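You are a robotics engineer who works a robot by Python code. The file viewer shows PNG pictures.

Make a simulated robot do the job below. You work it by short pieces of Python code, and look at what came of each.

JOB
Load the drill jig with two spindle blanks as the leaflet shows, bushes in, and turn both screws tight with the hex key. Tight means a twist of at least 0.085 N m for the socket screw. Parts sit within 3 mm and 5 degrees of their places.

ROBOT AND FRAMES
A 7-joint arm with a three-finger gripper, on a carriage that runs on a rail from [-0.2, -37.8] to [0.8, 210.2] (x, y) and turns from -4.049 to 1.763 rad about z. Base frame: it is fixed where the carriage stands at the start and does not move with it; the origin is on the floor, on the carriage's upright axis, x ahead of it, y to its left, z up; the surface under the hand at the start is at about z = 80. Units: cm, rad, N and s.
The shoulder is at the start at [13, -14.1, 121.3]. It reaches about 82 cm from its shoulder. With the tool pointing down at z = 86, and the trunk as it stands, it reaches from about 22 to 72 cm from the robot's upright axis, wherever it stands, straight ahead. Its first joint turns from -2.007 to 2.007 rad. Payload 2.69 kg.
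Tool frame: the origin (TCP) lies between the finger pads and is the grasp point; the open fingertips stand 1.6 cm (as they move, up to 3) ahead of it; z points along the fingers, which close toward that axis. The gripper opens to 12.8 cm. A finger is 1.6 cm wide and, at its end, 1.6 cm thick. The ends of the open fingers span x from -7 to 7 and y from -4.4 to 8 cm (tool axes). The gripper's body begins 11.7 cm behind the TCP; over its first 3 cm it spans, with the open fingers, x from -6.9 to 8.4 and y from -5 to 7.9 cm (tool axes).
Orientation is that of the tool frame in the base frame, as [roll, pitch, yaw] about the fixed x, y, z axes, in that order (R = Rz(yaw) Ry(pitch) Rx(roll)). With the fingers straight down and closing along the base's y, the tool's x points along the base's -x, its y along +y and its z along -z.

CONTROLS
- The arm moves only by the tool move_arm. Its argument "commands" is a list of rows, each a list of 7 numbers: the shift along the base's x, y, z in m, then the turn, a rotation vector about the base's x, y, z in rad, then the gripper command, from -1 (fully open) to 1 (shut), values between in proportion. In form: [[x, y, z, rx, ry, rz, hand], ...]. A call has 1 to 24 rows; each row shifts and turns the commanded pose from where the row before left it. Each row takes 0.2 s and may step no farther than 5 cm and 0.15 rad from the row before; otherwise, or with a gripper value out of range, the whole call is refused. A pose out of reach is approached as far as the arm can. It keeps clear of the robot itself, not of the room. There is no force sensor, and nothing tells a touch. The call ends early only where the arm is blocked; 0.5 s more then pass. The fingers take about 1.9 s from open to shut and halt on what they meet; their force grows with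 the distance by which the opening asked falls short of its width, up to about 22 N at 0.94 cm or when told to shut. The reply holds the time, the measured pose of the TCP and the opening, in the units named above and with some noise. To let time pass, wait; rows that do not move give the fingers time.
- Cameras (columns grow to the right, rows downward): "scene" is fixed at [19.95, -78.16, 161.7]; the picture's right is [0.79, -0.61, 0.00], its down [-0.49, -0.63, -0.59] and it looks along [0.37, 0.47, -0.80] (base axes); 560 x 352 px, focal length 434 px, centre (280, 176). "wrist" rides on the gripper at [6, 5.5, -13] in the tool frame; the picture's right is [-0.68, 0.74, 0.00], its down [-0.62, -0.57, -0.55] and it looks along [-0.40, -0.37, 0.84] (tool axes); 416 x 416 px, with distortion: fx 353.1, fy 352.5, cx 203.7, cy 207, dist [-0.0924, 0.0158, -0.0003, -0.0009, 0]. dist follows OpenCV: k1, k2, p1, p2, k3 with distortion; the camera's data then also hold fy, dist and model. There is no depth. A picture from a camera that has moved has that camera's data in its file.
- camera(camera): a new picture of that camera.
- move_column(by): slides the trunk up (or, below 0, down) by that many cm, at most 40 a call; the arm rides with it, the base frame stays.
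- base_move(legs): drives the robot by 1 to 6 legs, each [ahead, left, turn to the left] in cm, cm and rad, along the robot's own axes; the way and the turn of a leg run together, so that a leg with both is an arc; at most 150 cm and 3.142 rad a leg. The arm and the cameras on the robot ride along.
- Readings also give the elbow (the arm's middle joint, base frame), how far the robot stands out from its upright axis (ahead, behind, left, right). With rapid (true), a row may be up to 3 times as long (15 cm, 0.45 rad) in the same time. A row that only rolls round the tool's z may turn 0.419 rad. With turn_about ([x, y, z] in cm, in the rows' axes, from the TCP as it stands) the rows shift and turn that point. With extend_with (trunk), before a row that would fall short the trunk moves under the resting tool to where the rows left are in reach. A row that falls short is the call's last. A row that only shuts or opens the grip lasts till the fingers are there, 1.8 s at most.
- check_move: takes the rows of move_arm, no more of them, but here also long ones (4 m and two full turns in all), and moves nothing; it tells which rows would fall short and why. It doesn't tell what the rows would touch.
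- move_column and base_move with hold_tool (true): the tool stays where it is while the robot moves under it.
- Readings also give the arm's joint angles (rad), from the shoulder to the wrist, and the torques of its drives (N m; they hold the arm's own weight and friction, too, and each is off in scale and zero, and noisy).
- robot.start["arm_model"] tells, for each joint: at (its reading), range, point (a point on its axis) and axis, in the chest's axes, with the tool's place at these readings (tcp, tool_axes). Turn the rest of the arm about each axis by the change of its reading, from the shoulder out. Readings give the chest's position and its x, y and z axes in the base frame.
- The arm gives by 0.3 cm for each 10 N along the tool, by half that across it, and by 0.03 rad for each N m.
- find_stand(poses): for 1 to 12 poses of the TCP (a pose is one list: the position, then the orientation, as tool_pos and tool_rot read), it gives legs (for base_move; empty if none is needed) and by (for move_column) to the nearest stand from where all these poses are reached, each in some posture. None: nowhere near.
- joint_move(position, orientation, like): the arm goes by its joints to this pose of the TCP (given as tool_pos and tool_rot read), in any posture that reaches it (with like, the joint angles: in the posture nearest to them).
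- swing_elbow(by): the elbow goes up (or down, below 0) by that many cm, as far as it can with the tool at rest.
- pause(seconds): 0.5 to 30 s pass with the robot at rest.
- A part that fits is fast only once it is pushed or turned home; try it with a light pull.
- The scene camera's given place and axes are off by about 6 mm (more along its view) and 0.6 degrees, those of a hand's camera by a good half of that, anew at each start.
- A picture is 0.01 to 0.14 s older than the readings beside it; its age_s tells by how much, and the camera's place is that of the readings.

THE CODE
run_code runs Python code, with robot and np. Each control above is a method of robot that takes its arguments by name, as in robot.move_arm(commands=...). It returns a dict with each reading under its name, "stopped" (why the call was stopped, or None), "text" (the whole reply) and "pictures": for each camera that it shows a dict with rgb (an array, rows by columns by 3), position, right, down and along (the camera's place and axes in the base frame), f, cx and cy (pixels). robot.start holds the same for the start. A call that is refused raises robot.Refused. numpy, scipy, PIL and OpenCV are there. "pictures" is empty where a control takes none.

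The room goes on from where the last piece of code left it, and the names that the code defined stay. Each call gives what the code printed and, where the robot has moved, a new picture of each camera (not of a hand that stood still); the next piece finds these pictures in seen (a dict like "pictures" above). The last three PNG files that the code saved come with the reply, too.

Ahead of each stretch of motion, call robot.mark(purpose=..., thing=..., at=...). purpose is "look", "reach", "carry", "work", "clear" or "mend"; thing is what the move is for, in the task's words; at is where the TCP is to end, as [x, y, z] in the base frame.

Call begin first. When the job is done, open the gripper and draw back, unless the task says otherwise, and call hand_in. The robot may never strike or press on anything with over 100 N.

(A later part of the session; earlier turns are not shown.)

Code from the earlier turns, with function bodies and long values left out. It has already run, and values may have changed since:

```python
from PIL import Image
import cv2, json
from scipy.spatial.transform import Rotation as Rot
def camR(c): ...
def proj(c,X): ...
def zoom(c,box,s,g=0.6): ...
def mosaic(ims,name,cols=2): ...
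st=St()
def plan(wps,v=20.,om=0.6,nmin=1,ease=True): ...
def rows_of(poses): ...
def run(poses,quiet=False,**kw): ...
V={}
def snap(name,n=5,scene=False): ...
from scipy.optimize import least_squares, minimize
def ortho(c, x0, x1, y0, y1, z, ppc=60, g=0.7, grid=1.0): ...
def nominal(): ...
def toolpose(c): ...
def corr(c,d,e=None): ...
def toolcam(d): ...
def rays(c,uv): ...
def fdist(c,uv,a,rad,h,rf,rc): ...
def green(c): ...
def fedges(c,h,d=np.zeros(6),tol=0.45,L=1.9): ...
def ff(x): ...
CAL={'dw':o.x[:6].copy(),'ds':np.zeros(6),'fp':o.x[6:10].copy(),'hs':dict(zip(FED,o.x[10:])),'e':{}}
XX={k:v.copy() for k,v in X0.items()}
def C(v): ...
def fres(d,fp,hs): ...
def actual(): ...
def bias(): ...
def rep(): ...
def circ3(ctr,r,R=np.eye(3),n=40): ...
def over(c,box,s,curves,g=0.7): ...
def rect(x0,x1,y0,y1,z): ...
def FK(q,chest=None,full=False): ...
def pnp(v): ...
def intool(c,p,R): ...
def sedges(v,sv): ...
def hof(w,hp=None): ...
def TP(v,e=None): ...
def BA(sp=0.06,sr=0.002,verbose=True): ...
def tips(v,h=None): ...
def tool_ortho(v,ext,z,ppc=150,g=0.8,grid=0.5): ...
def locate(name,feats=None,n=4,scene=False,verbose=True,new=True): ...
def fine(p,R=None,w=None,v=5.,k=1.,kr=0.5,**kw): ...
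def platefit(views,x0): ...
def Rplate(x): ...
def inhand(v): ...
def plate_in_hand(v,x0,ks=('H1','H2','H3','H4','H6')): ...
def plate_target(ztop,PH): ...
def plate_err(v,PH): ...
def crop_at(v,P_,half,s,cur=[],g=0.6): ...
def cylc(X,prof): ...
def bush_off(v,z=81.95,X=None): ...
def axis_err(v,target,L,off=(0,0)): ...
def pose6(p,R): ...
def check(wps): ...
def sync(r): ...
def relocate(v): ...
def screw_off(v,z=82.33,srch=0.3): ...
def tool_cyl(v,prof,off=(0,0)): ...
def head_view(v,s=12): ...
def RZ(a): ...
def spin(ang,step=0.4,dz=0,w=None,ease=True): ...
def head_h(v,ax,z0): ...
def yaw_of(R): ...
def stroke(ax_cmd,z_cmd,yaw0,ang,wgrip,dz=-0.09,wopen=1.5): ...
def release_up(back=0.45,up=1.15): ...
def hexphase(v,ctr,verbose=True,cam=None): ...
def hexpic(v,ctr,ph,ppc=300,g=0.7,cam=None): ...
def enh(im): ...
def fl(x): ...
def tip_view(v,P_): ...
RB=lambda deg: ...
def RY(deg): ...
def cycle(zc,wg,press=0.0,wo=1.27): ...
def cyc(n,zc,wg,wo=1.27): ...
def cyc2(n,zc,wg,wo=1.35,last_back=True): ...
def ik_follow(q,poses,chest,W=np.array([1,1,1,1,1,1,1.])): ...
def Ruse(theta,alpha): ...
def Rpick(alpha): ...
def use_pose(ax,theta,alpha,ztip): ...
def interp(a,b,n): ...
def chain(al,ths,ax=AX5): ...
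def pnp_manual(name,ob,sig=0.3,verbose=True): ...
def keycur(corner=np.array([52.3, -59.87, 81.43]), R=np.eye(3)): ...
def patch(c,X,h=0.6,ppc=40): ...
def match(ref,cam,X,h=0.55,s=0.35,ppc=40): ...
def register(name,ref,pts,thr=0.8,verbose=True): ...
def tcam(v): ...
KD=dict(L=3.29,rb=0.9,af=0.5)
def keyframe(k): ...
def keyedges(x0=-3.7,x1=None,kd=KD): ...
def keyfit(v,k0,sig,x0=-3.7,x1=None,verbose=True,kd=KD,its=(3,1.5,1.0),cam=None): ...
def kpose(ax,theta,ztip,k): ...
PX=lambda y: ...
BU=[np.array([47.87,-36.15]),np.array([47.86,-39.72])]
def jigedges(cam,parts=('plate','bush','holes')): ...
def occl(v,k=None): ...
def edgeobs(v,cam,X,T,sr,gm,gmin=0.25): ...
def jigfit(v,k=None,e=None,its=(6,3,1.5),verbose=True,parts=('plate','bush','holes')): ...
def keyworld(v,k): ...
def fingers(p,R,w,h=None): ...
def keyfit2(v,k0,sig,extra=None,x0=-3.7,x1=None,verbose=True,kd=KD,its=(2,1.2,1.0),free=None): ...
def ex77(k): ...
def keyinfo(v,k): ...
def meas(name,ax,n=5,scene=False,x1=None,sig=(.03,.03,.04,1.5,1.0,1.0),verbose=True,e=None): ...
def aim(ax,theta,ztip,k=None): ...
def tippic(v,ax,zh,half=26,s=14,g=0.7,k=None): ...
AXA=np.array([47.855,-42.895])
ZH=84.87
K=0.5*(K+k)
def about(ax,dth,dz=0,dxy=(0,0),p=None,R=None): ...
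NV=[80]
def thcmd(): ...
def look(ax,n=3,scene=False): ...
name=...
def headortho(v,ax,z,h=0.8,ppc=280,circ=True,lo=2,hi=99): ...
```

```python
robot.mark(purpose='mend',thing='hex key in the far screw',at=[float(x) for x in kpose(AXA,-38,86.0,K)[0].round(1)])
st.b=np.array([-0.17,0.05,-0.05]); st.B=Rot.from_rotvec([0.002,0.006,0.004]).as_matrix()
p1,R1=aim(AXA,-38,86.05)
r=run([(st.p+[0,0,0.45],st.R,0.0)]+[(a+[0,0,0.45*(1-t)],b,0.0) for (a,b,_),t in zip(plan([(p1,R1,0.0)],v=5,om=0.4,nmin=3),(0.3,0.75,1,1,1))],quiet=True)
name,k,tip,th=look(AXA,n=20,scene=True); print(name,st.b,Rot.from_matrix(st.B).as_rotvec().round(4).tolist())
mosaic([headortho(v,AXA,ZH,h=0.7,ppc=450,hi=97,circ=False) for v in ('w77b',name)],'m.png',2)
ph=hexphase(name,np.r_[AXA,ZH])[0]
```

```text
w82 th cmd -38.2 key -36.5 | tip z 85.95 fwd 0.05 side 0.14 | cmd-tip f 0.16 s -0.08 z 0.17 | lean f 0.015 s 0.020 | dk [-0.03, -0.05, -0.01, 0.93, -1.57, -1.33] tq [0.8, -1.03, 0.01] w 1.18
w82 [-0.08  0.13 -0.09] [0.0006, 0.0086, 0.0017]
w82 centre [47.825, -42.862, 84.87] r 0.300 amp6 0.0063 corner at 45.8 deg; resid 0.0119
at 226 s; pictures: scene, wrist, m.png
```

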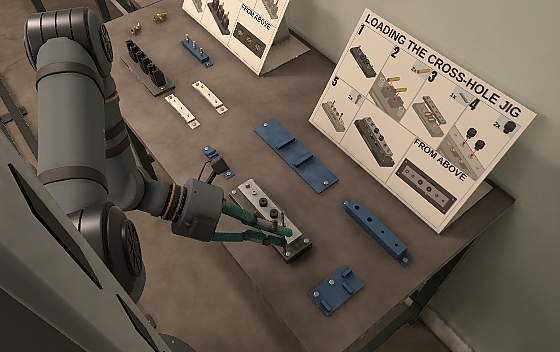

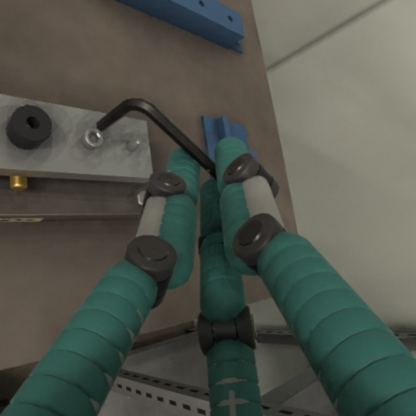

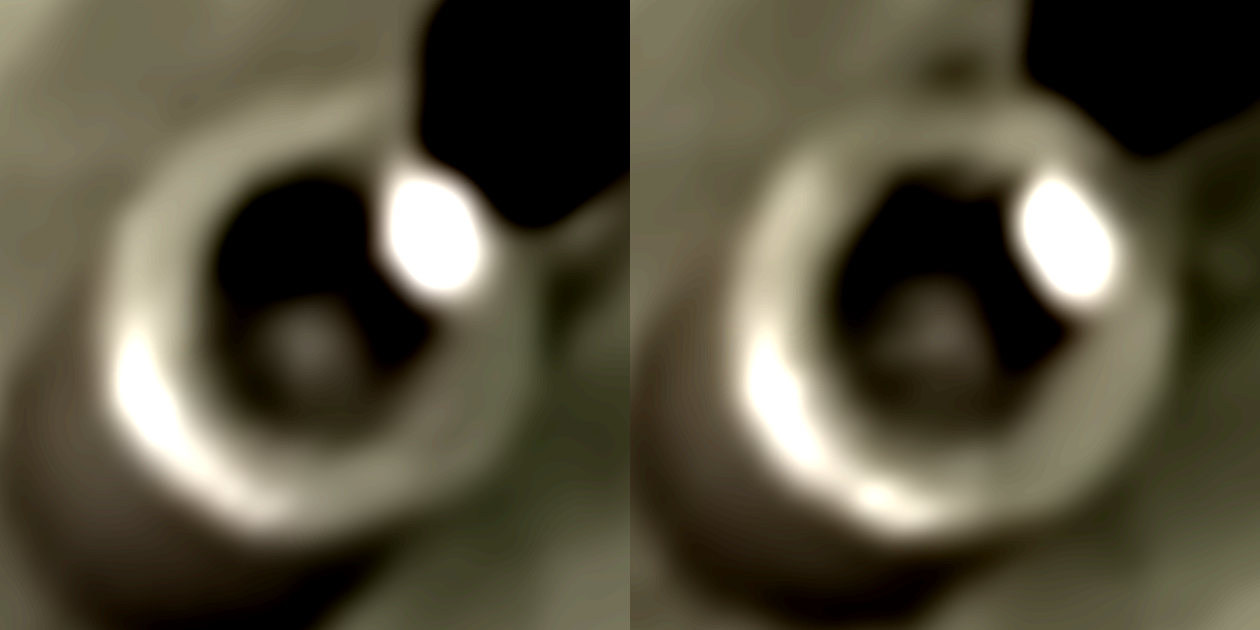

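```python
def sockpic(v,ax,z,h=0.55,ppc=550,lo=None,hi=None):
    im=ortho(C(v),ax[0]-h,ax[0]+h,ax[1]-h,ax[1]+h,z,ppc,1.0,0).astype(float).mean(2)
    n=im.shape[0]; cen=im[n//4:3*n//4,n//4:3*n//4]; a,b=cen.min(),np.percentile(cen,85)
    im=((im-a)/(b-a)*220+10).clip(0,255).astype(np.uint8); im=np.repeat(im[...,None],3,2).copy()
    for az in range(0,360,15):
        d=np.array([-np.sin(np.radians(az)),-np.cos(np.radians(az))])*ppc
        cv2.line(im,tuple((n/2+d*0.42).astype(int)),tuple((n/2+d*(0.5 if az%60==0 else 0.45)).astype(int)),(255,0,0),1,cv2.LINE_AA)
    return im
mosaic([sockpic(v,AXA,ZH) for v in ('w77b','w82','w58','w56')],'m.png',2)
u=proj(C('w82'),np.r_[AXA,ZH])[0]; print(u); x,y=u.astype(int)
print(V['w82']['f32'][y-9:y+10,x-9:x+10].mean(2).round(0).astype(int))
```

```text
[ 93.83 137.38]
[[ 94  93  92  93  94  94  94  91  87  84  86  88  74  53  34  26  26  27  26]
 [ 92  91  93  98  99  99  97  96  95  96  96  99  97  85  62  37  25  25  26]
 [ 90  91 102 111 104  97  94  93  94  96 100 106 107 103  89  64  38  29  36]
 [ 90  95 112 119 108  96  87  75  75  79  88  97 104 110  99  86  64  52  61]
 [ 93 103 119 119 109  95  78  61  63  69  75  77  99 137 114  90  80  74  76]
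 [ 94 110 121 114 103  84  64  53  53  56  59  64 118 190 162 107  85  80  79]
 [ 94 112 119 112  94  72  58  56  55  54  54  56 111 202 207 149  98  84  80]
 [ 96 117 121 112  90  67  62  64  67  66  62  57  80 158 214 187 123  91  83]
 [ 97 120 130 115  90  68  65  70  77  78  72  61  57 104 175 177 128  97  86]
 [ 95 122 143 120  95  73  68  74  80  86  81  67  54  65 108 132 116 101  90]
 [ 93 121 155 132 103  81  72  77  83  88  86  74  59  54  67  90 101 103  98]
 [ 91 116 159 156 119  93  75  73  76  80  81  78  64  62  74  90 101 104  99]
 [ 88 101 138 158 130 104  84  74  74  76  76  75  71  73  86  97 101 103  97]
 [ 85  90 111 147 145 119  99  84  79  77  76  75  73  80  93  99 102 101  93]
 [ 83  84  92 120 145 135 113  97  90  86  83  82  82  90  97 101 102  98  88]
 [ 80  82  83  92 116 131 131 119 106  98  97  97  94  96  99 101 101  92  83]
 [ 77  79  80  81  87 100 122 144 133 116 108 105  99  98 100 100  94  85  81]
 [ 74  76  77  78  78  79  89 111 129 130 118 108 100  98  97  91  83  78  80]
 [ 73  73  74  75  76  76  75  79  89  92  92  89  85  83  82  79  77  78  81]]
at 226 s; pictures: m.png
```

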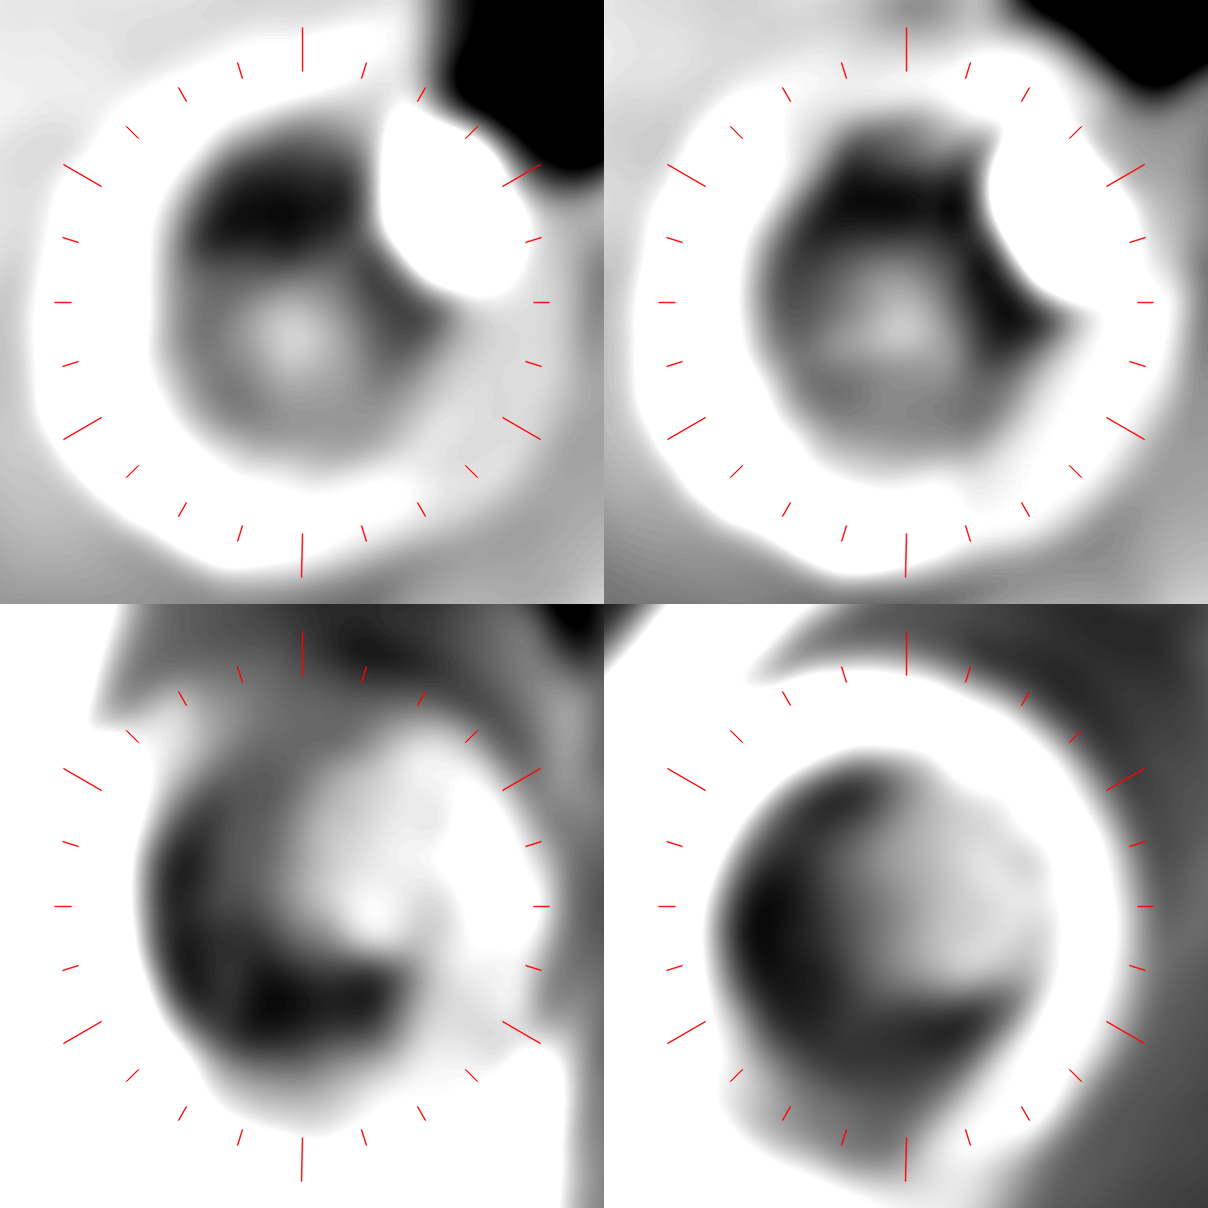

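```python
def rays(c,uv):
    x=(uv[:,0]-c['cx'])/c['f']; y=(uv[:,1]-c['cy'])/c['fy']; k1,k2,p1,p2,k3=c['dist']; x0,y0=x.copy(),y.copy()
    for _ in range(8):
        r2=x*x+y*y; g=1+k1*r2+k2*r2**2; x,y=(x0-2*p1*x*y-p2*(r2+2*x*x))/g,(y0-p1*(r2+2*y*y)-2*p2*x*y)/g
    return np.stack([x,y,np.ones_like(x)],1)@camR(c)
class Sock:
    def __init__(s,v,ax,z,H=11,ss=5,rmax=0.43):
        s.c=C(v); u=proj(s.c,np.r_[ax,z])[0].astype(int); s.box=(u[0]-H,u[1]-H); n=2*H+1; s.n,s.ss=n,ss
        t=(np.arange(n*ss)+.5)/ss; U,W=np.meshgrid(u[0]-H+t,u[1]-H+t); d=rays(s.c,np.stack([U.ravel(),W.ravel()],1)); d=d/-d[:,2:]
        s.P=(s.c['position']+d*(s.c['position'][2]-z))[:,:2]-ax; s.D=d[:,:2]
        s.I=V[v]['f32'][u[1]-H:u[1]+H+1,u[0]-H:u[0]+H+1].mean(2).astype(float)
        s.m=s.down(np.linalg.norm(s.P,axis=1),0)<rmax
    def down(s,a,sg):
        a=a.reshape(s.n*s.ss,s.n*s.ss).astype(np.float32)
        if sg: a=cv2.GaussianBlur(a,(0,0),sg*s.ss)
        return a.reshape(s.n,s.ss,s.n,s.ss).mean((1,3))
    def fit(s,ph,dx=0,dy=0,a=0.26,ch=0.05,dep=0.35,sg=0.6,cone=False,out=False):
        P=s.P-[dx,dy]; D=s.D; az=np.radians(ph+30+60*np.arange(6)); N=np.stack([np.cos(az),np.sin(az)],1)
        pn=P@N.T; dn=D@N.T; r=np.linalg.norm(P,axis=1); an=np.arctan2(P[:,1],P[:,0])
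        ts=np.linspace(0,dep,36); hit=np.full(len(P),dep+1.); face=np.zeros(len(P),int); typ=np.full(len(P),3)
        for t in ts[::-1]:
            q=pn+t*dn; mx=q.max(1)
            if cone: free=(mx<a)|(np.linalg.norm(P+t*D,axis=1)<a+ch-t)
            else: free=mx<a+max(0,ch-t)
            h=~free; hit[h]=t; face[h]=q.argmax(1)[h]; typ[h]=0 if t==0 else (1 if t<=ch else 2)
        B=[]; top=typ==0; edge=top&(r>0.42); top=top&~edge
        for m,K_ in ((top,2),(edge,3)):
            B.append(m*1.)
            for k in range(1,K_+1): B+=[m*np.cos(k*an),m*np.sin(k*an)]
        if cone:
            for k in range(12): B.append((typ==1)*np.maximum(0,1-np.abs((an-k*np.pi/6+np.pi)%(2*np.pi)-np.pi)/(np.pi/6)))
        else: B+=[((typ==1)&(face==k))*1. for k in range(6)]
        B+=[((typ==2)&(face==k))*1. for k in range(6)]+[(typ==2)*hit]
        F=P+dep*D; fl=typ==3; B+=[fl*1.,fl*F[:,0]*4,fl*F[:,1]*4,fl*(F**2).sum(1)*16]
        A=np.stack([s.down(b,sg)[s.m] for b in B],1); y=(s.I[s.m]/100)**1.5
        w=1/np.maximum(y,0.5); co=np.linalg.solve((A.T*w**2)@A+1e-4*np.eye(A.shape[1]),(A.T*w**2)@(y-0.8)); res=(A@co+0.8-y)*w
        return np.sqrt(np.mean(res**2))*100
for v in ('w82','w77b'):
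    S=Sock(v,AXA,ZH)
    for cone in (False,True):
        out=[]
        for ph in range(0,60,6):
            o=minimize(lambda x:S.fit(ph,x[0],x[1],ch=0.07 if cone else 0.05,cone=cone),[0,0],method='Nelder-Mead',options=dict(initial_simplex=[[0,0],[.02,0],[0,.02]],xatol=4e-3,fatol=.02,maxfev=25))
            out.append('%d:%.2f(%.2f,%.2f)'%(ph,o.fun,*o.x))
        print(v,cone,' '.join(out))
```

```text
w82 False 0:16.42(0.18,-0.01) 6:14.31(0.16,-0.01) 12:12.11(0.13,-0.00) 18:11.30(0.09,-0.01) 24:10.22(0.06,-0.02) 30:9.73(0.03,-0.04) 36:10.45(0.00,-0.05) 42:11.31(-0.03,-0.08) 48:12.49(-0.05,-0.10) 54:17.51(0.04,-0.06)
w82 True 0:6.06(0.02,-0.02) 6:5.88(0.02,-0.02) 12:5.84(0.03,-0.02) 18:5.55(0.03,-0.02) 24:5.27(0.03,-0.03) 30:5.27(0.02,-0.03) 36:5.83(0.02,-0.03) 42:6.46(0.01,-0.03) 48:6.62(0.02,-0.03) 54:6.46(0.02,-0.03)
w77b False 0:17.01(0.20,-0.02) 6:16.20(0.18,-0.01) 12:15.11(0.12,0.00) 18:13.81(0.10,0.01) 24:12.90(0.07,-0.01) 30:11.93(0.04,-0.02) 36:11.62(0.02,-0.04) 42:11.91(-0.01,-0.07) 48:12.59(-0.03,-0.10) 54:13.01(-0.05,-0.13)
w77b True 0:7.61(0.02,-0.02) 6:7.49(0.03,-0.02) 12:7.04(0.03,-0.02) 18:6.41(0.03,-0.02) 24:5.83(0.03,-0.03) 30:5.54(0.03,-0.03) 36:5.84(0.02,-0.03) 42:6.43(0.02,-0.03) 48:7.13(0.02,-0.03) 54:7.52(0.02,-0.03)
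at 226 s; pictures: none, as the robot has not moved
```

```python
import time
def opt(S,ph,x0):
    f=lambda x:S.fit(x[0]*100,x[1],x[2],a=x[3],ch=abs(x[4]),dep=x[5]*2,sg=abs(x[6])*4+0.05,cone=True)
    x0=np.r_[ph/100,x0]; o=minimize(f,x0,method='Nelder-Mead',options=dict(initial_simplex=np.vstack([x0,x0+np.diag([.05,.02,.02,.02,.03,.03,.04])]),xatol=2e-3,fatol=.01,maxfev=250)); return o
t0=time.time()
for v in ('w82','w77b','w58'):
    S=Sock(v,AXA,ZH); o=opt(S,28,[0.025,-0.025,0.26,0.07,0.175,0.14]) ; x=o.x
    print(v,'%.2f'%o.fun,'ph %.1f dx %.3f dy %.3f a %.3f ch %.3f dep %.3f sg %.2f'%(x[0]*100,x[1],x[2],x[3],x[4],x[5]*2,x[6]*4+.05))
    print('   ',[(ph,round(S.fit(ph,x[1],x[2],a=x[3],ch=abs(x[4]),dep=x[5]*2,sg=abs(x[6])*4+.05,cone=True),2)) for ph in range(0,60,6)],time.time()-t0)
```

```text
w82 5.01 ph 29.9 dx 0.020 dy -0.024 a 0.265 ch 0.063 dep 0.327 sg 0.70
    [(0, np.float64(6.26)), (6, np.float64(6.12)), (12, np.float64(5.9)), (18, np.float64(5.54)), (24, np.float64(5.09)), (30, np.float64(5.01)), (36, np.float64(5.52)), (42, np.float64(6.11)), (48, np.float64(6.29)), (54, np.float64(6.42))] 11.86038851737976
w77b 4.93 ph 26.5 dx 0.032 dy -0.028 a 0.252 ch 0.082 dep 0.370 sg 0.69
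    [(0, np.float64(6.56)), (6, np.float64(6.4)), (12, np.float64(6.09)), (18, np.float64(5.51)), (24, np.float64(5.03)), (30, np.float64(5.02)), (36, np.float64(5.52)), (42, np.float64(5.92)), (48, np.float64(6.26)), (54, np.float64(6.33))] 29.12845492362976
w58 3.43 ph 21.3 dx -0.032 dy -0.075 a 0.276 ch 0.094 dep 0.425 sg 1.06
    [(0, np.float64(5.79)), (6, np.float64(5.2)), (12, np.float64(4.45)), (18, np.float64(3.63)), (24, np.float64(3.66)), (30, np.float64(4.37)), (36, np.float64(5.17)), (42, np.float64(5.85)), (48, np.float64(6.23)), (54, np.float64(6.12))] 46.06482744216919
at 226 s; pictures: none, as the robot has not moved
```

```python
def gripvec(k):
    c0,R=keyframe(k); t=-c0[0]/R[0,0]; g=c0+t*R[:,0]; return np.array([-t,g[1],g[2]])
print('grip point before',gripvec(K), gripvec(V['w82']['k']))
G0=gripvec(K)
def keyfit3(v,k0,sig=(.05,.015,.04,1.2,3,3),extra=None,**kw):
    g0=gripvec(k0); sig=np.array(sig)
    ex=lambda k:np.r_[(gripvec(k)-g0)/sig[:3],[] if extra is None else extra(k)]
    return keyfit2(v,k0,np.r_[1,1,1,sig[3:]],ex,**kw)
for v in ('w77b','w78','w79','w80','w81','w82'): k=keyfit3(v,K,its=(3,1.5,1.0)); 
k82=k
cs=C('w82s'); cw,Rw=keyworld('w82',k82)
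axis=[cw+np.array([[-9.2,0,0],[-0.9,0,0],[-0.26,0.26,0],[0,0.9,0],[0,3.29,0]])@Rw.T]
mosaic([over(cs,(265,205,300,262),18,axis,g=0.7),zoom(V['w82s'],(265,205,300,262),18,0.7)],'m.png',2)
g=V['w82s']['f32'].mean(2)
for y in list(range(212,229))+list(range(236,259,2)): print(y,g[y,277:292].round(0).astype(int))
print(proj(cs,axis[0]).round(2))
```

```text
grip point before [4.89 0.33 2.03] [4.87 0.25 2.19]
w77b k [4.891, 0.371, 1.889, 28.689, -1.156, -1.273] tip [4.964, -2.515, 3.468] n 76 rms 0.34 [ 0.  -0.2 -0. ]
w78 k [4.891, 0.365, 1.892, 29.208, -1.154, -1.219] tip [4.96, -2.506, 3.497] n 76 rms 0.36 [ 0.  -0.2  0. ]
w79 k [4.892, 0.377, 1.895, 29.008, -1.041, -1.313] tip [4.967, -2.5, 3.489] n 75 rms 0.37 [ 0.  -0.3 -0. ]
w80 k [4.886, 0.435, 1.807, 28.643, -1.671, -2.39] tip [5.023, -2.451, 3.381] n 75 rms 0.36 [ 0.  -0.1  0.1]
w81 k [4.869, 0.443, 1.704, 30.056, -2.615, -3.148] tip [5.05, -2.402, 3.346] n 74 rms 0.36 [-0.2 -0.2  0.1]
w82 k [4.868, 0.376, 1.682, 30.543, -3.178, -2.619] tip [5.018, -2.456, 3.349] n 74 rms 0.34 [-0.2 -0.3  0. ]
212 [ 36 117  93 138 124  48  93  90  58  60  62  69  71  72  73]
213 [ 33 106 100 118  27  18  62  93  85  53  66  68  70  72  72]
214 [  5 109  89 107  38  38  56  85  81  75  51  70  64  73  72]
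215 [  2 101  85 106  75  52  50 156  71  73  62  69  67  68  74]
216 [ 11 106  74 101  66  51  48 141 136  78  67  59  60  68  66]
217 [ 69  85  70  82  62  65   1 148 142 153  49  70  60  64  71]
218 [ 73  93  86  96  55  55   1 150 127 144 143  45  68  71  71]
219 [ 82 105 100  94  73  63   1 146 131 133 147 144  52  74  65]
220 [ 92 107 103 105  65  75   0 153 122 136 140 141 140  57  70]
221 [ 86 130  99 117  97  85   0 130 138 123 132 135 144 120  53]
222 [ 35 115 110 123  89  79   0 139 139 145 130 134 135 142 122]
223 [ 62 145 122 105 144  67   2 110  98 141 117 121 134 135 149]
224 [ 58 145 145 121 182  69   2  87 112 146 129 119 133 135 139]
225 [ 69  91  95 135 131  65   0 131  64 146 112 119 133 134 135]
226 [ 74  73  67  70  84  80  29   9  44 134 115 136 136 131 141]
227 [ 48  67  67  74  75  83  56  81  93 127 128 128 139 133 133]
228 [ 52  61  64  69  72  82  49  95  61  48  90  74 141 146 141]
236 [ 80  81  67  59  93  72   0   0 166  58   8  18  10  58 154]
238 [ 22  20  19  11  15  18  20   0 151 145 133 130 135 132 130]
240 [ 30  31  33  26   6  20  18   9  16  56 151 131 133 133 143]
242 [ 31  34  37  26  26  25  29  14  19  11 172 140 156  94  17]
244 [23 32 35 29 16 17 38 19 28 45 47 36 40 40 23]
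246 [87 91 78 32 37  2 29 15 31 65 48 50 48 42 39]
248 [116  74  76  75  80  90  17  23  34  71  63  68  58  55  54]
250 [25 81 98 72 73 88 43 42 12 73 58 51 52 58 51]
252 [ 22  27  19 102  69  78  40  46   2 112 140 116 104  62  55]
254 [ 54  45  24  28  24 107  56  73   2 254 100 119 121  80  61]
256 [56 56 59 39 26 26 76 78 64 44  0 56 47 70 69]
258 [59 58 56 52 59 31 28 19 87 71 71 72 65  5 15]
[[284.57 256.  ]
 [282.84 216.38]
 [282.74 214.19]
 [282.77 214.7 ]
 [283.07 220.73]]
at 226 s; pictures: m.png
```

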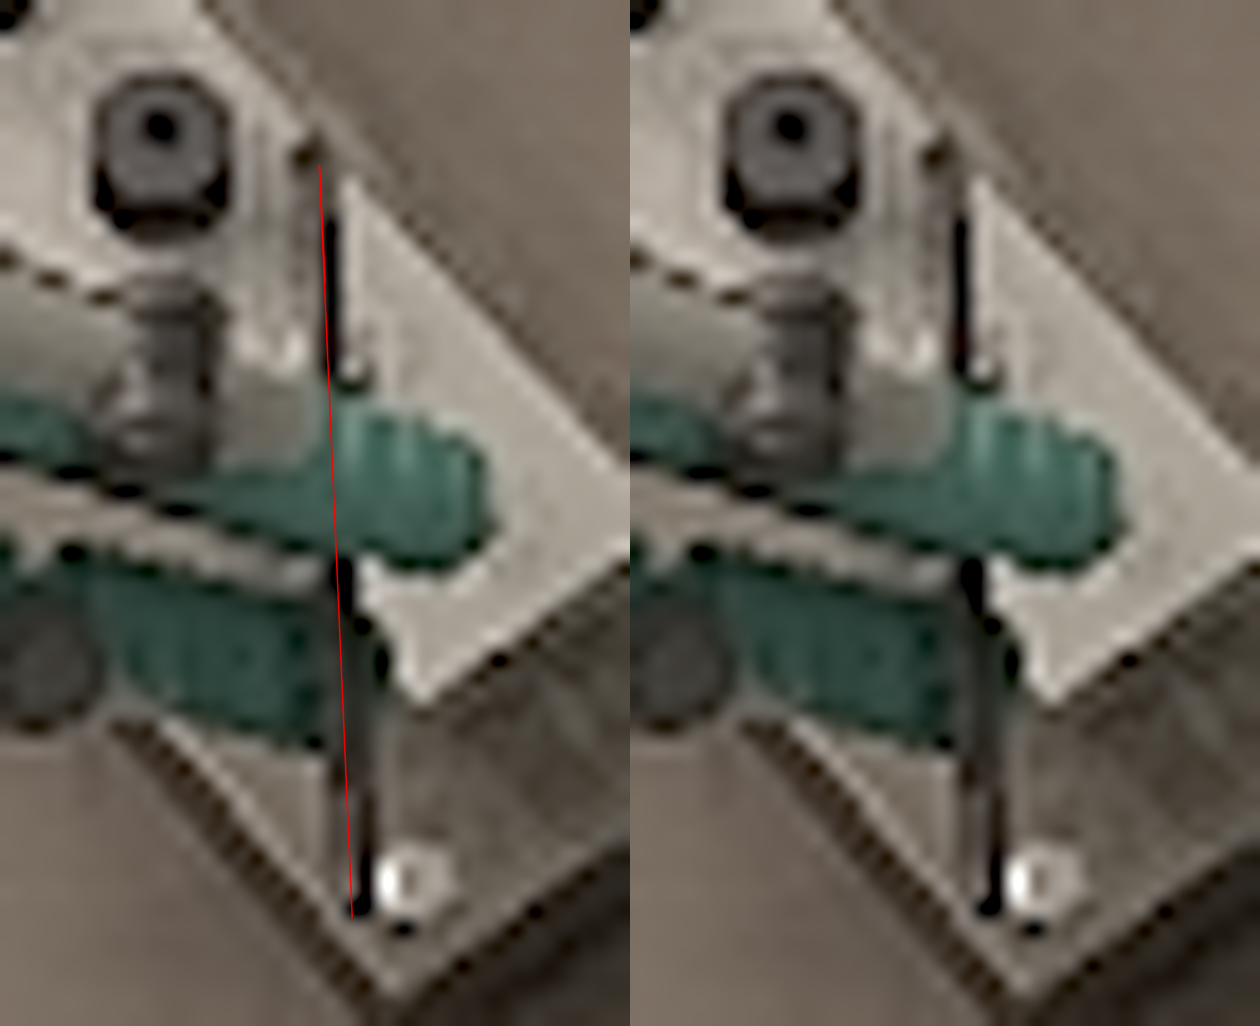

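```python
K=k82.copy(); AXA=np.array([47.858,-42.908]); ZH=84.905
def meas(name,ax,n=5,scene=False,x1=None,sig=(.05,.015,.04,1.2,3,3),verbose=True,e=None,kref=None):
    snap(name,n,scene); c=V[name]
    p,R=toolpose(c); Rg=st.B@st.R; pg=st.p+st.b; Q=Rg@R.T; o=c['position']
    e0=np.r_[pg-o-Q@(p-o),Rot.from_matrix(Q).as_rotvec()]
    p,R=jigfit(name,K,e0 if e is None else e,its=(6,3,1.5,1.2),verbose=verbose)
    st.b=p-st.p; st.B=R@st.R.T; st.ap,st.aR=p,R
    k=keyfit3(name,K if kref is None else kref,sig,x1=x1,verbose=verbose,its=(3,1.5,1.0)); tip,th,Rw=keyinfo(name,k); V[name]['k']=k
    return k,tip,th
def look(ax,n=3,scene=False,zh=None,**kw):
    NV[0]+=1; name='w%d'%NV[0]; zh=ZH if zh is None else zh
    k,tip,th=meas(name,ax,n=n,scene=scene,verbose=False,**kw); t=np.radians(th); d=tip[:2]-ax; Rw=keyinfo(name,k)[2]
    u=np.array([np.cos(t),np.sin(t)]); s=np.array([-np.sin(t),np.cos(t)]); o=C(name)['position']; dp=(o+(tip-o)*(zh-o[2])/(tip[2]-o[2]))[:2]-ax
    print('%s th cmd %.1f key %.1f | tip z %.2f fwd %.3f side %.3f (on top: %.3f %.3f) | lean f %.3f s %.3f | dk'%(name,thcmd(),th,tip[2],d@u,d@s,dp@u,dp@s,Rw[:2,1]@u,Rw[:2,1]@s),(k-K)[3:].round(2).tolist(),'b',st.b.round(2).tolist(),'read',(np.array(st.last['tool_pos'])-st.p).round(2).tolist(),'tq',st.last['joint torques'][4:],'w',st.last['grip_width'])
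    return name,k,tip,th
def arc(ax,th1,z0,z1,n):
    """rows that swing the key about the screw's axis to th1 with the tip going from z0 to z1"""
    th0=keyinfo_now(); w=np.ones(n); 
    if n>=3: w[0]=0.6; w[-1]=0.5
    return [(*aim(ax,th0+(th1-th0)*t,z0+(z1-z0)*t**2),0.0) for t in np.cumsum(w)/w.sum()]
def keyinfo_now():
    Rw=st.B@st.R@keyframe(K)[1]; return (np.degrees(np.arctan2(Rw[1,0],Rw[0,0]))-90+180)%360-180
robot.mark(purpose='work',thing='hex key in the far screw',at=[float(x) for x in kpose(AXA,-4,84.6,K)[0].round(1)])
P_=arc(AXA,-4,85.95,85.3,6); print(robot.check_move(commands=rows_of(P_))['text'])
r=run(P_); name,k,tip,th=look(AXA,n=6,scene=True)
mosaic(tippic(name,AXA,ZH,20,16,0.5),'m.png',2)
```

```text
every row is in reach
t 227.8 pos [45.65, -47.61, 89.55] cmd [ 45.7  -47.63  89.44] rot err [-0.002, 0.004, 0.008] w 1.18 stop None
  q [1.515, -2.053, 1.398, 2.403, 1.204, -1.934, 2.541] tq [-0.03, 0.44, -11.03, 1.99, 0.77, -0.79, 0.0]
w83 th cmd -4.1 key -3.8 | tip z 85.37 fwd -0.233 side -0.074 (on top: 0.091 -0.145) | lean f 0.005 s 0.002 | dk [0.11, 0.11, -0.03] b [-0.31, 0.05, -0.03] read [-0.05, 0.02, 0.11] tq [0.77, -0.79, 0.0] w 1.18
at 228 s; pictures: scene, wrist, m.png
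```

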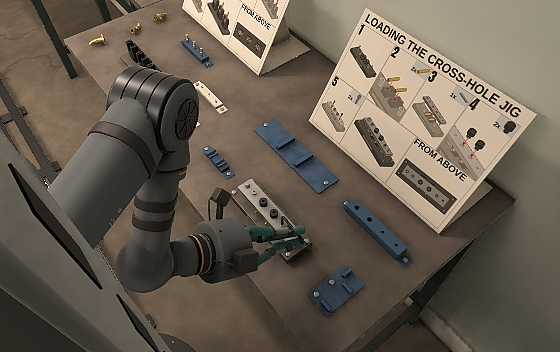

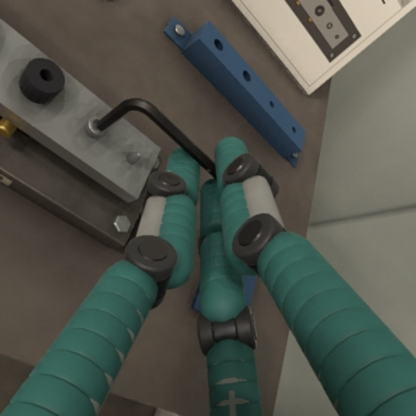

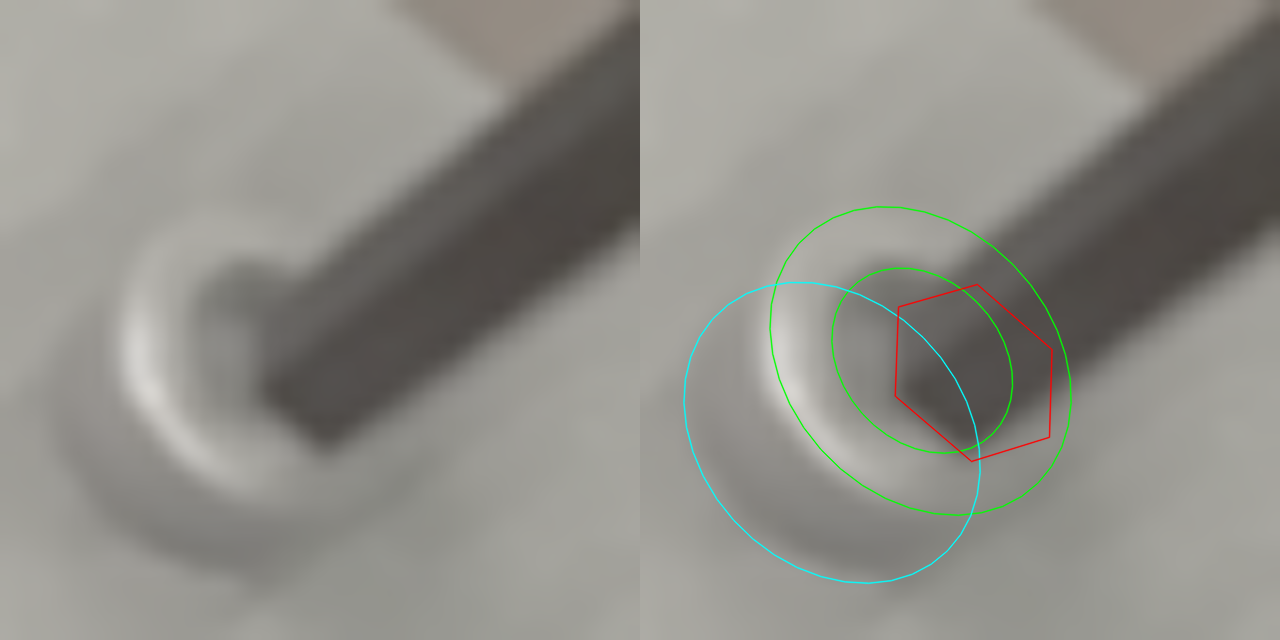

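```python
p,R=jigfit(name,K,CAL['e'][name],its=(1.5,1.2))
c=C(name); X,T,G=jigedges(c)
cur=[X[G==g] for g in np.unique(G) if g not in('y0','bush0')]+[circ3(np.r_[AXA,ZH],0.5),circ3(np.r_[BU[1],84.28],0.86),circ3(XX['J4'],0.45),circ3([47.85,-45.41,84.28],0.3)]
cur=[x[x[:,1]<-37.5] for x in cur]
Image.fromarray(over(c,(0,30,180,240),6,cur,g=0.7)).save('o.png')
mosaic([headortho(v,AXA,ZH) for v in ('w82',name,'w78')],'m.png',3)
```

```text
w83 at [ 45.39 -47.58  89.4 ] e [-0.186, 0.108, -0.316, 0.003, -0.002, 0.0] {'BH1': (12, 0.08, 0.06), 'BH2': (12, 0.07, 0.06), 'BH3': (12, 0.09, 0.06), 'BH4': (12, 0.08, 0.06), 'bush1': (16, -0.05, 0.12), 'x+1': (26, -0.06, 0.22), 'x-1': (25, 0.04, 0.1), 'y1': (2, 0.4, 0.03)}
at 228 s; pictures: o.png, m.png
```

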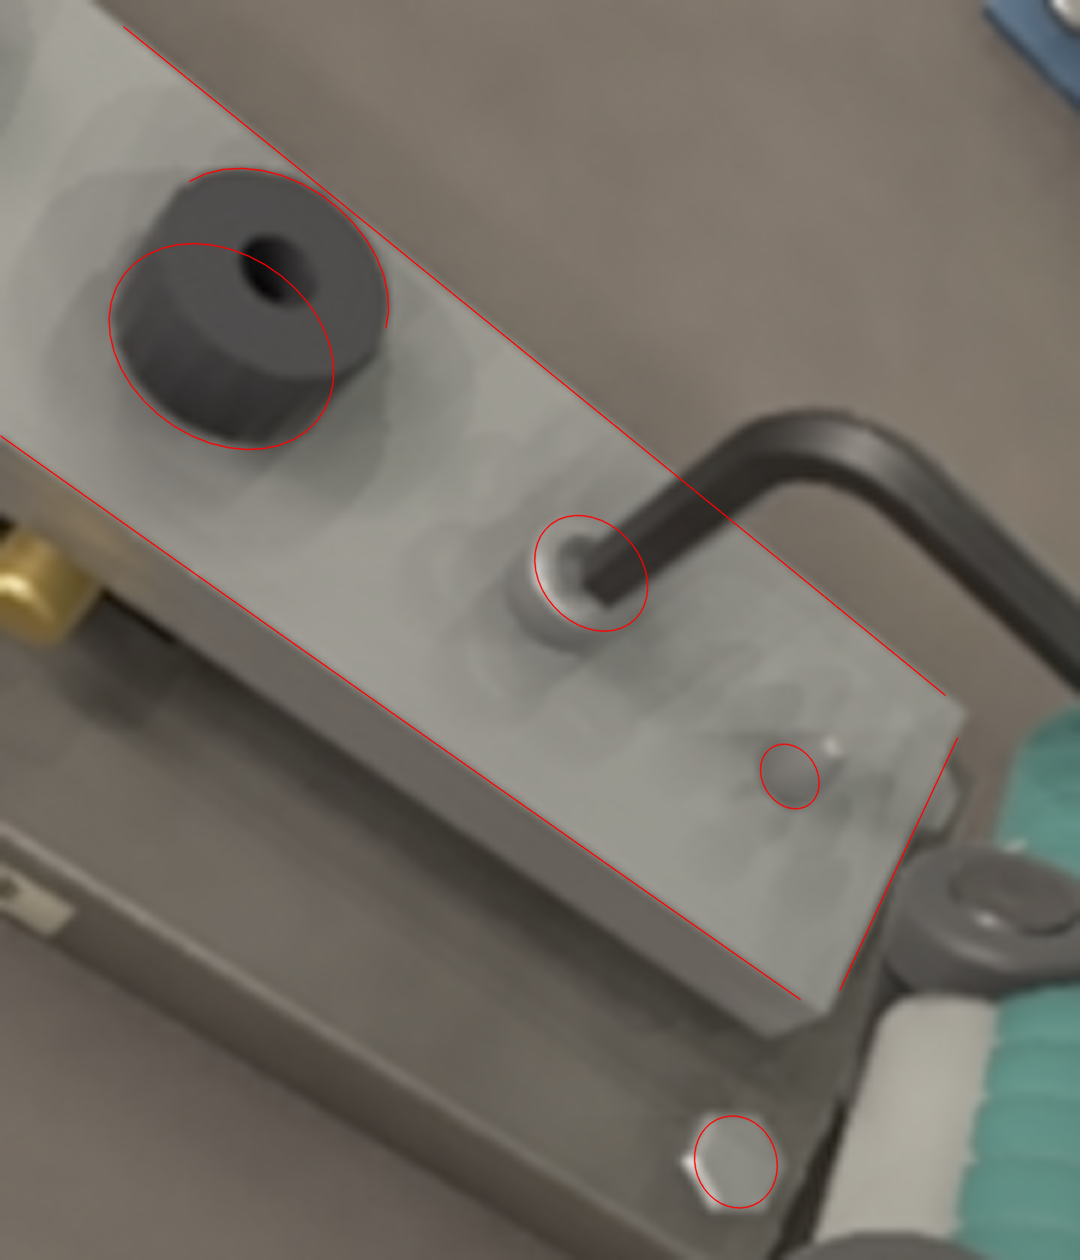

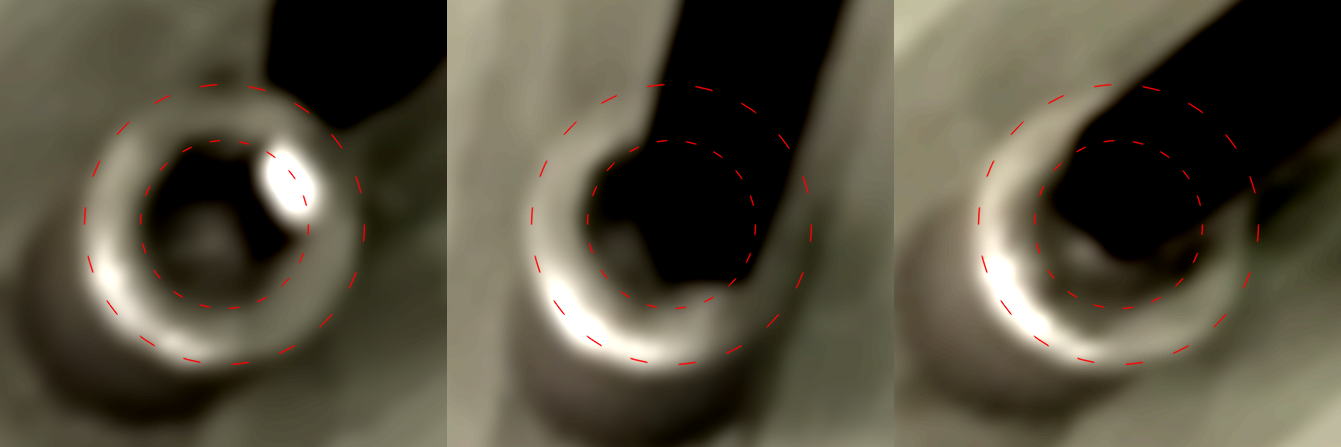

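```python
AXA=np.array([47.857,-42.88]); ZH=84.89
tip,th,_=keyinfo(name,V[name]['k'])
d=np.r_[(AXA-tip[:2])*0.9,ZH+0.13-tip[2]]; print(d)
r=run([(st.p+d*[.7,.7,0.5],st.R,0.0),(st.p+d,st.R,0.0)],quiet=True)
name,k,tip,th=look(AXA,n=6)
mosaic(tippic(name,AXA,ZH,20,16,0.5)+[headortho(name,AXA,ZH)],'m.png',3)
```

```text
[ 0.21  0.08 -0.35]
w84 th cmd -4.1 key -3.9 | tip z 85.09 fwd 0.105 side 0.033 (on top: 0.244 0.002) | lean f 0.006 s 0.001 | dk [0.07, 0.09, -0.11] b [-0.2, 0.1, 0.04] read [-0.06, 0.01, 0.14] tq [0.78, -0.79, 0.01] w 1.18
at 228 s; pictures: scene, wrist, m.png
```

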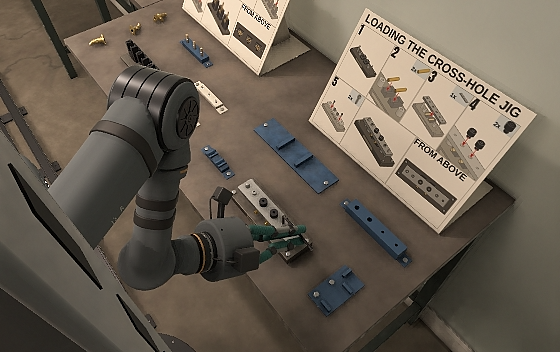

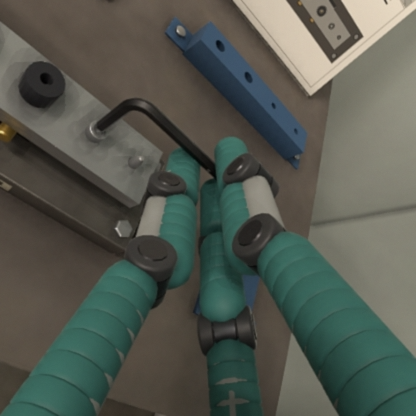

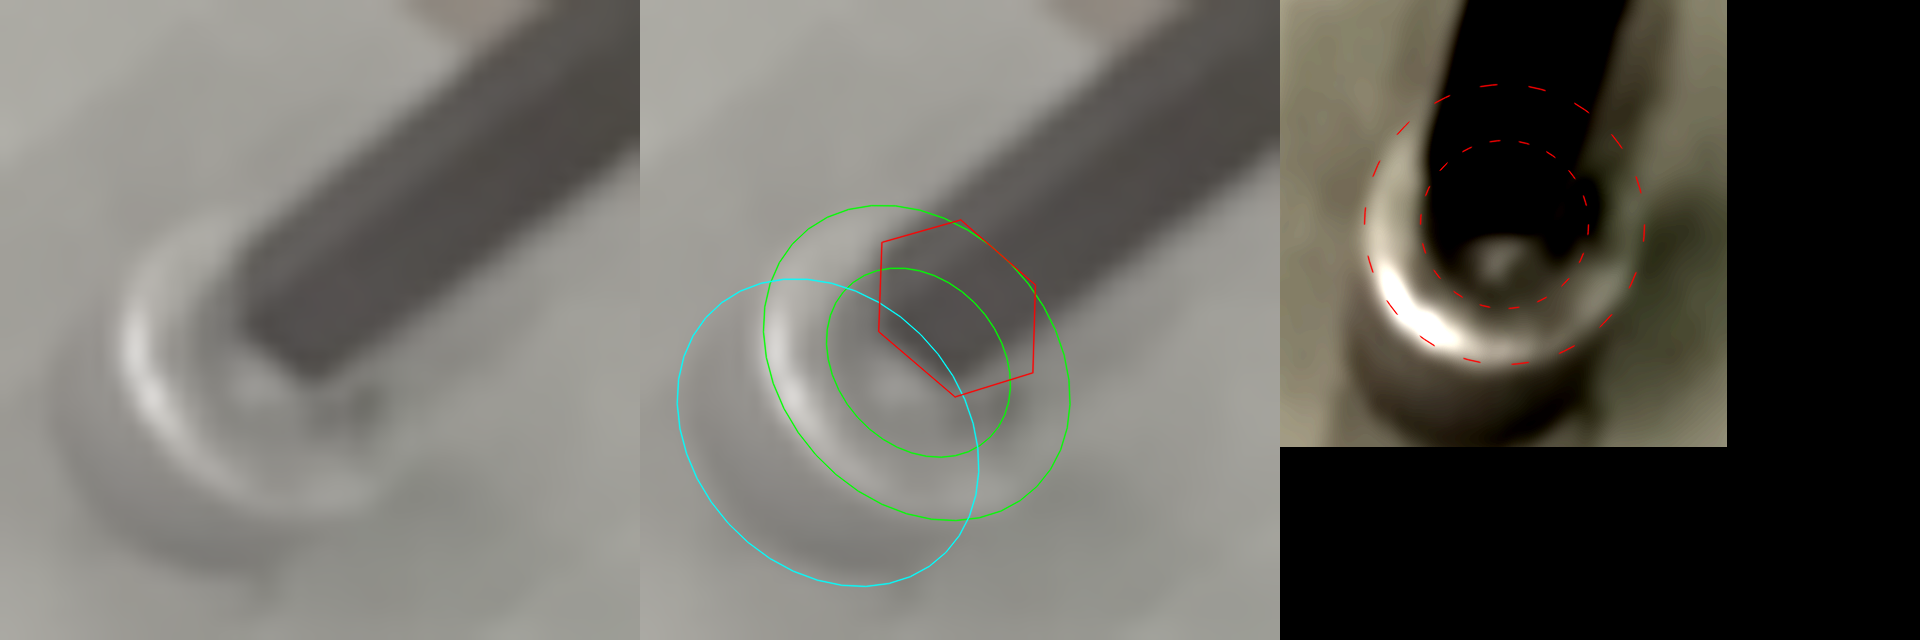

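```python
d=np.r_[(AXA-tip[:2])*0.65,ZH-0.1-tip[2]]; print(d)
r=run([(st.p+d*[1,1,0.3],st.R,0.0),(st.p+d*[1,1,0.6],st.R,0.0),(st.p+d,st.R,0.0)],quiet=True)
name,k,tip,th=look(AXA,n=6)
mosaic(tippic(name,AXA,ZH,20,16,0.5)+[headortho(name,AXA,ZH)],'m.png',3)
```

```text
[-0.07 -0.02 -0.3 ]
w85 th cmd -4.1 key -3.8 | tip z 84.85 fwd -0.004 side -0.108 (on top: -0.030 -0.103) | lean f 0.005 s 0.004 | dk [0.05, -0.04, -0.27] b [-0.24, -0.03, 0.09] read [-0.13, -0.0, 0.25] tq [0.7, -0.88, 0.03] w 1.18
at 229 s; pictures: scene, wrist, m.png
```

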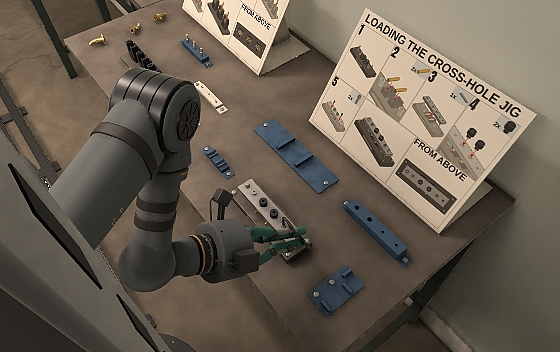

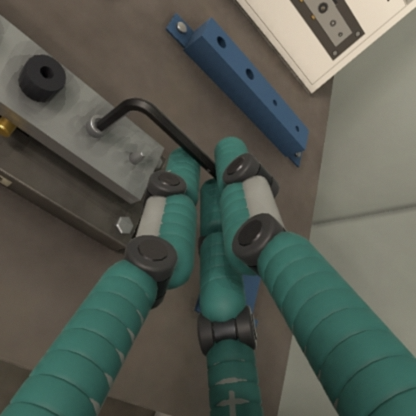

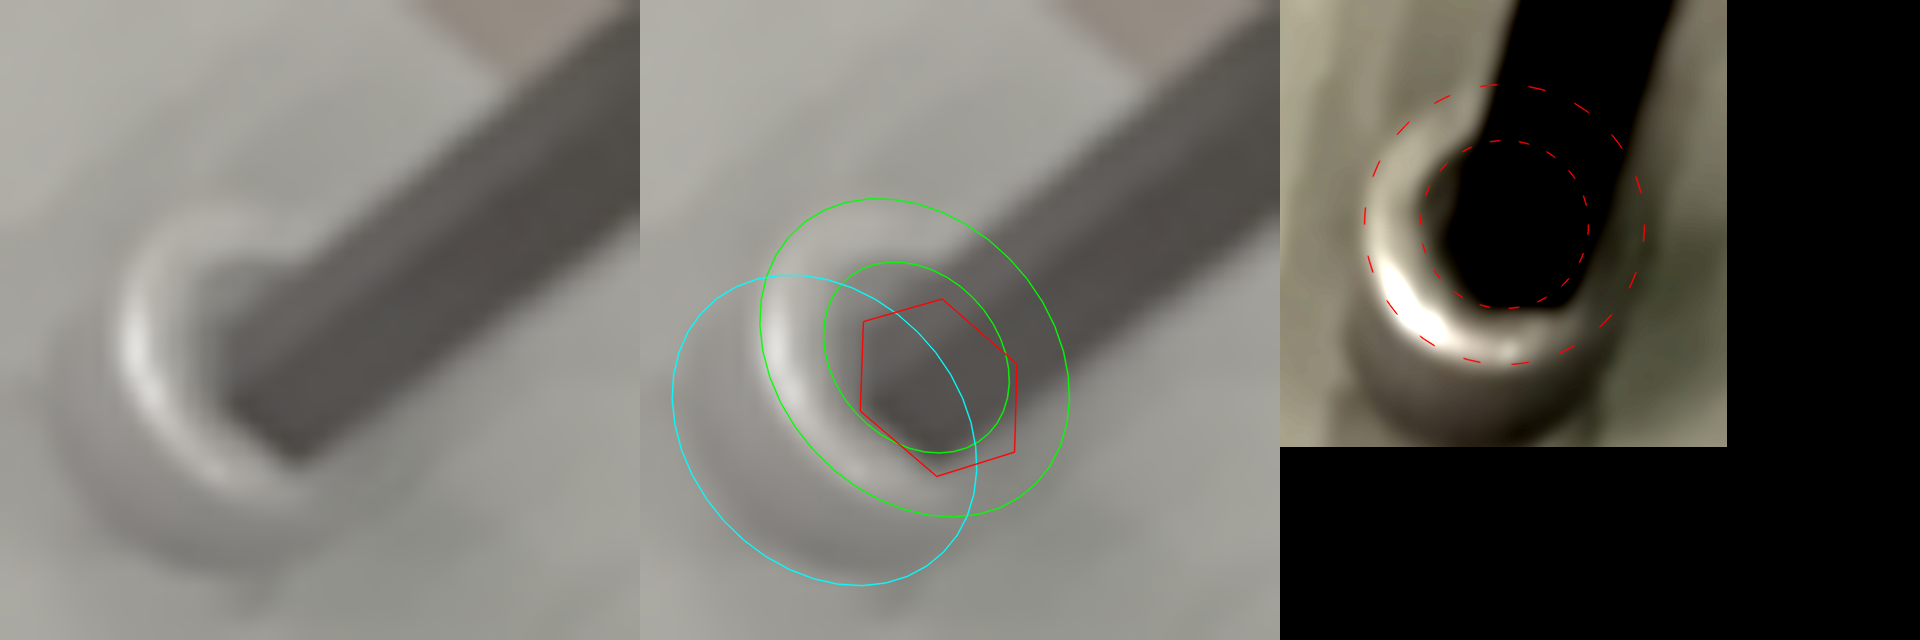

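```python
def fs(th,f,s,z=0):
    t=np.radians(th); return np.array([f*np.cos(t)-s*np.sin(t),f*np.sin(t)+s*np.cos(t),z])
d=fs(th,0.02,0.07,-0.1)
r=run([(st.p+d*[.5,.5,0.5],st.R,0.0),(st.p+d,st.R,0.0)],quiet=True)
name,k,tip,th=look(AXA,n=6)
mosaic(tippic(name,AXA,ZH,20,16,0.5)+[headortho(name,AXA,ZH)],'m.png',3)
```

```text
w86 th cmd -4.1 key -3.9 | tip z 84.74 fwd 0.077 side -0.029 (on top: -0.027 -0.006) | lean f 0.007 s 0.002 | dk [0.15, 0.05, -0.18] b [-0.19, -0.02, 0.08] read [-0.18, -0.06, 0.13] tq [0.68, -0.8, 0.0] w 1.18
at 230 s; pictures: scene, wrist, m.png
```

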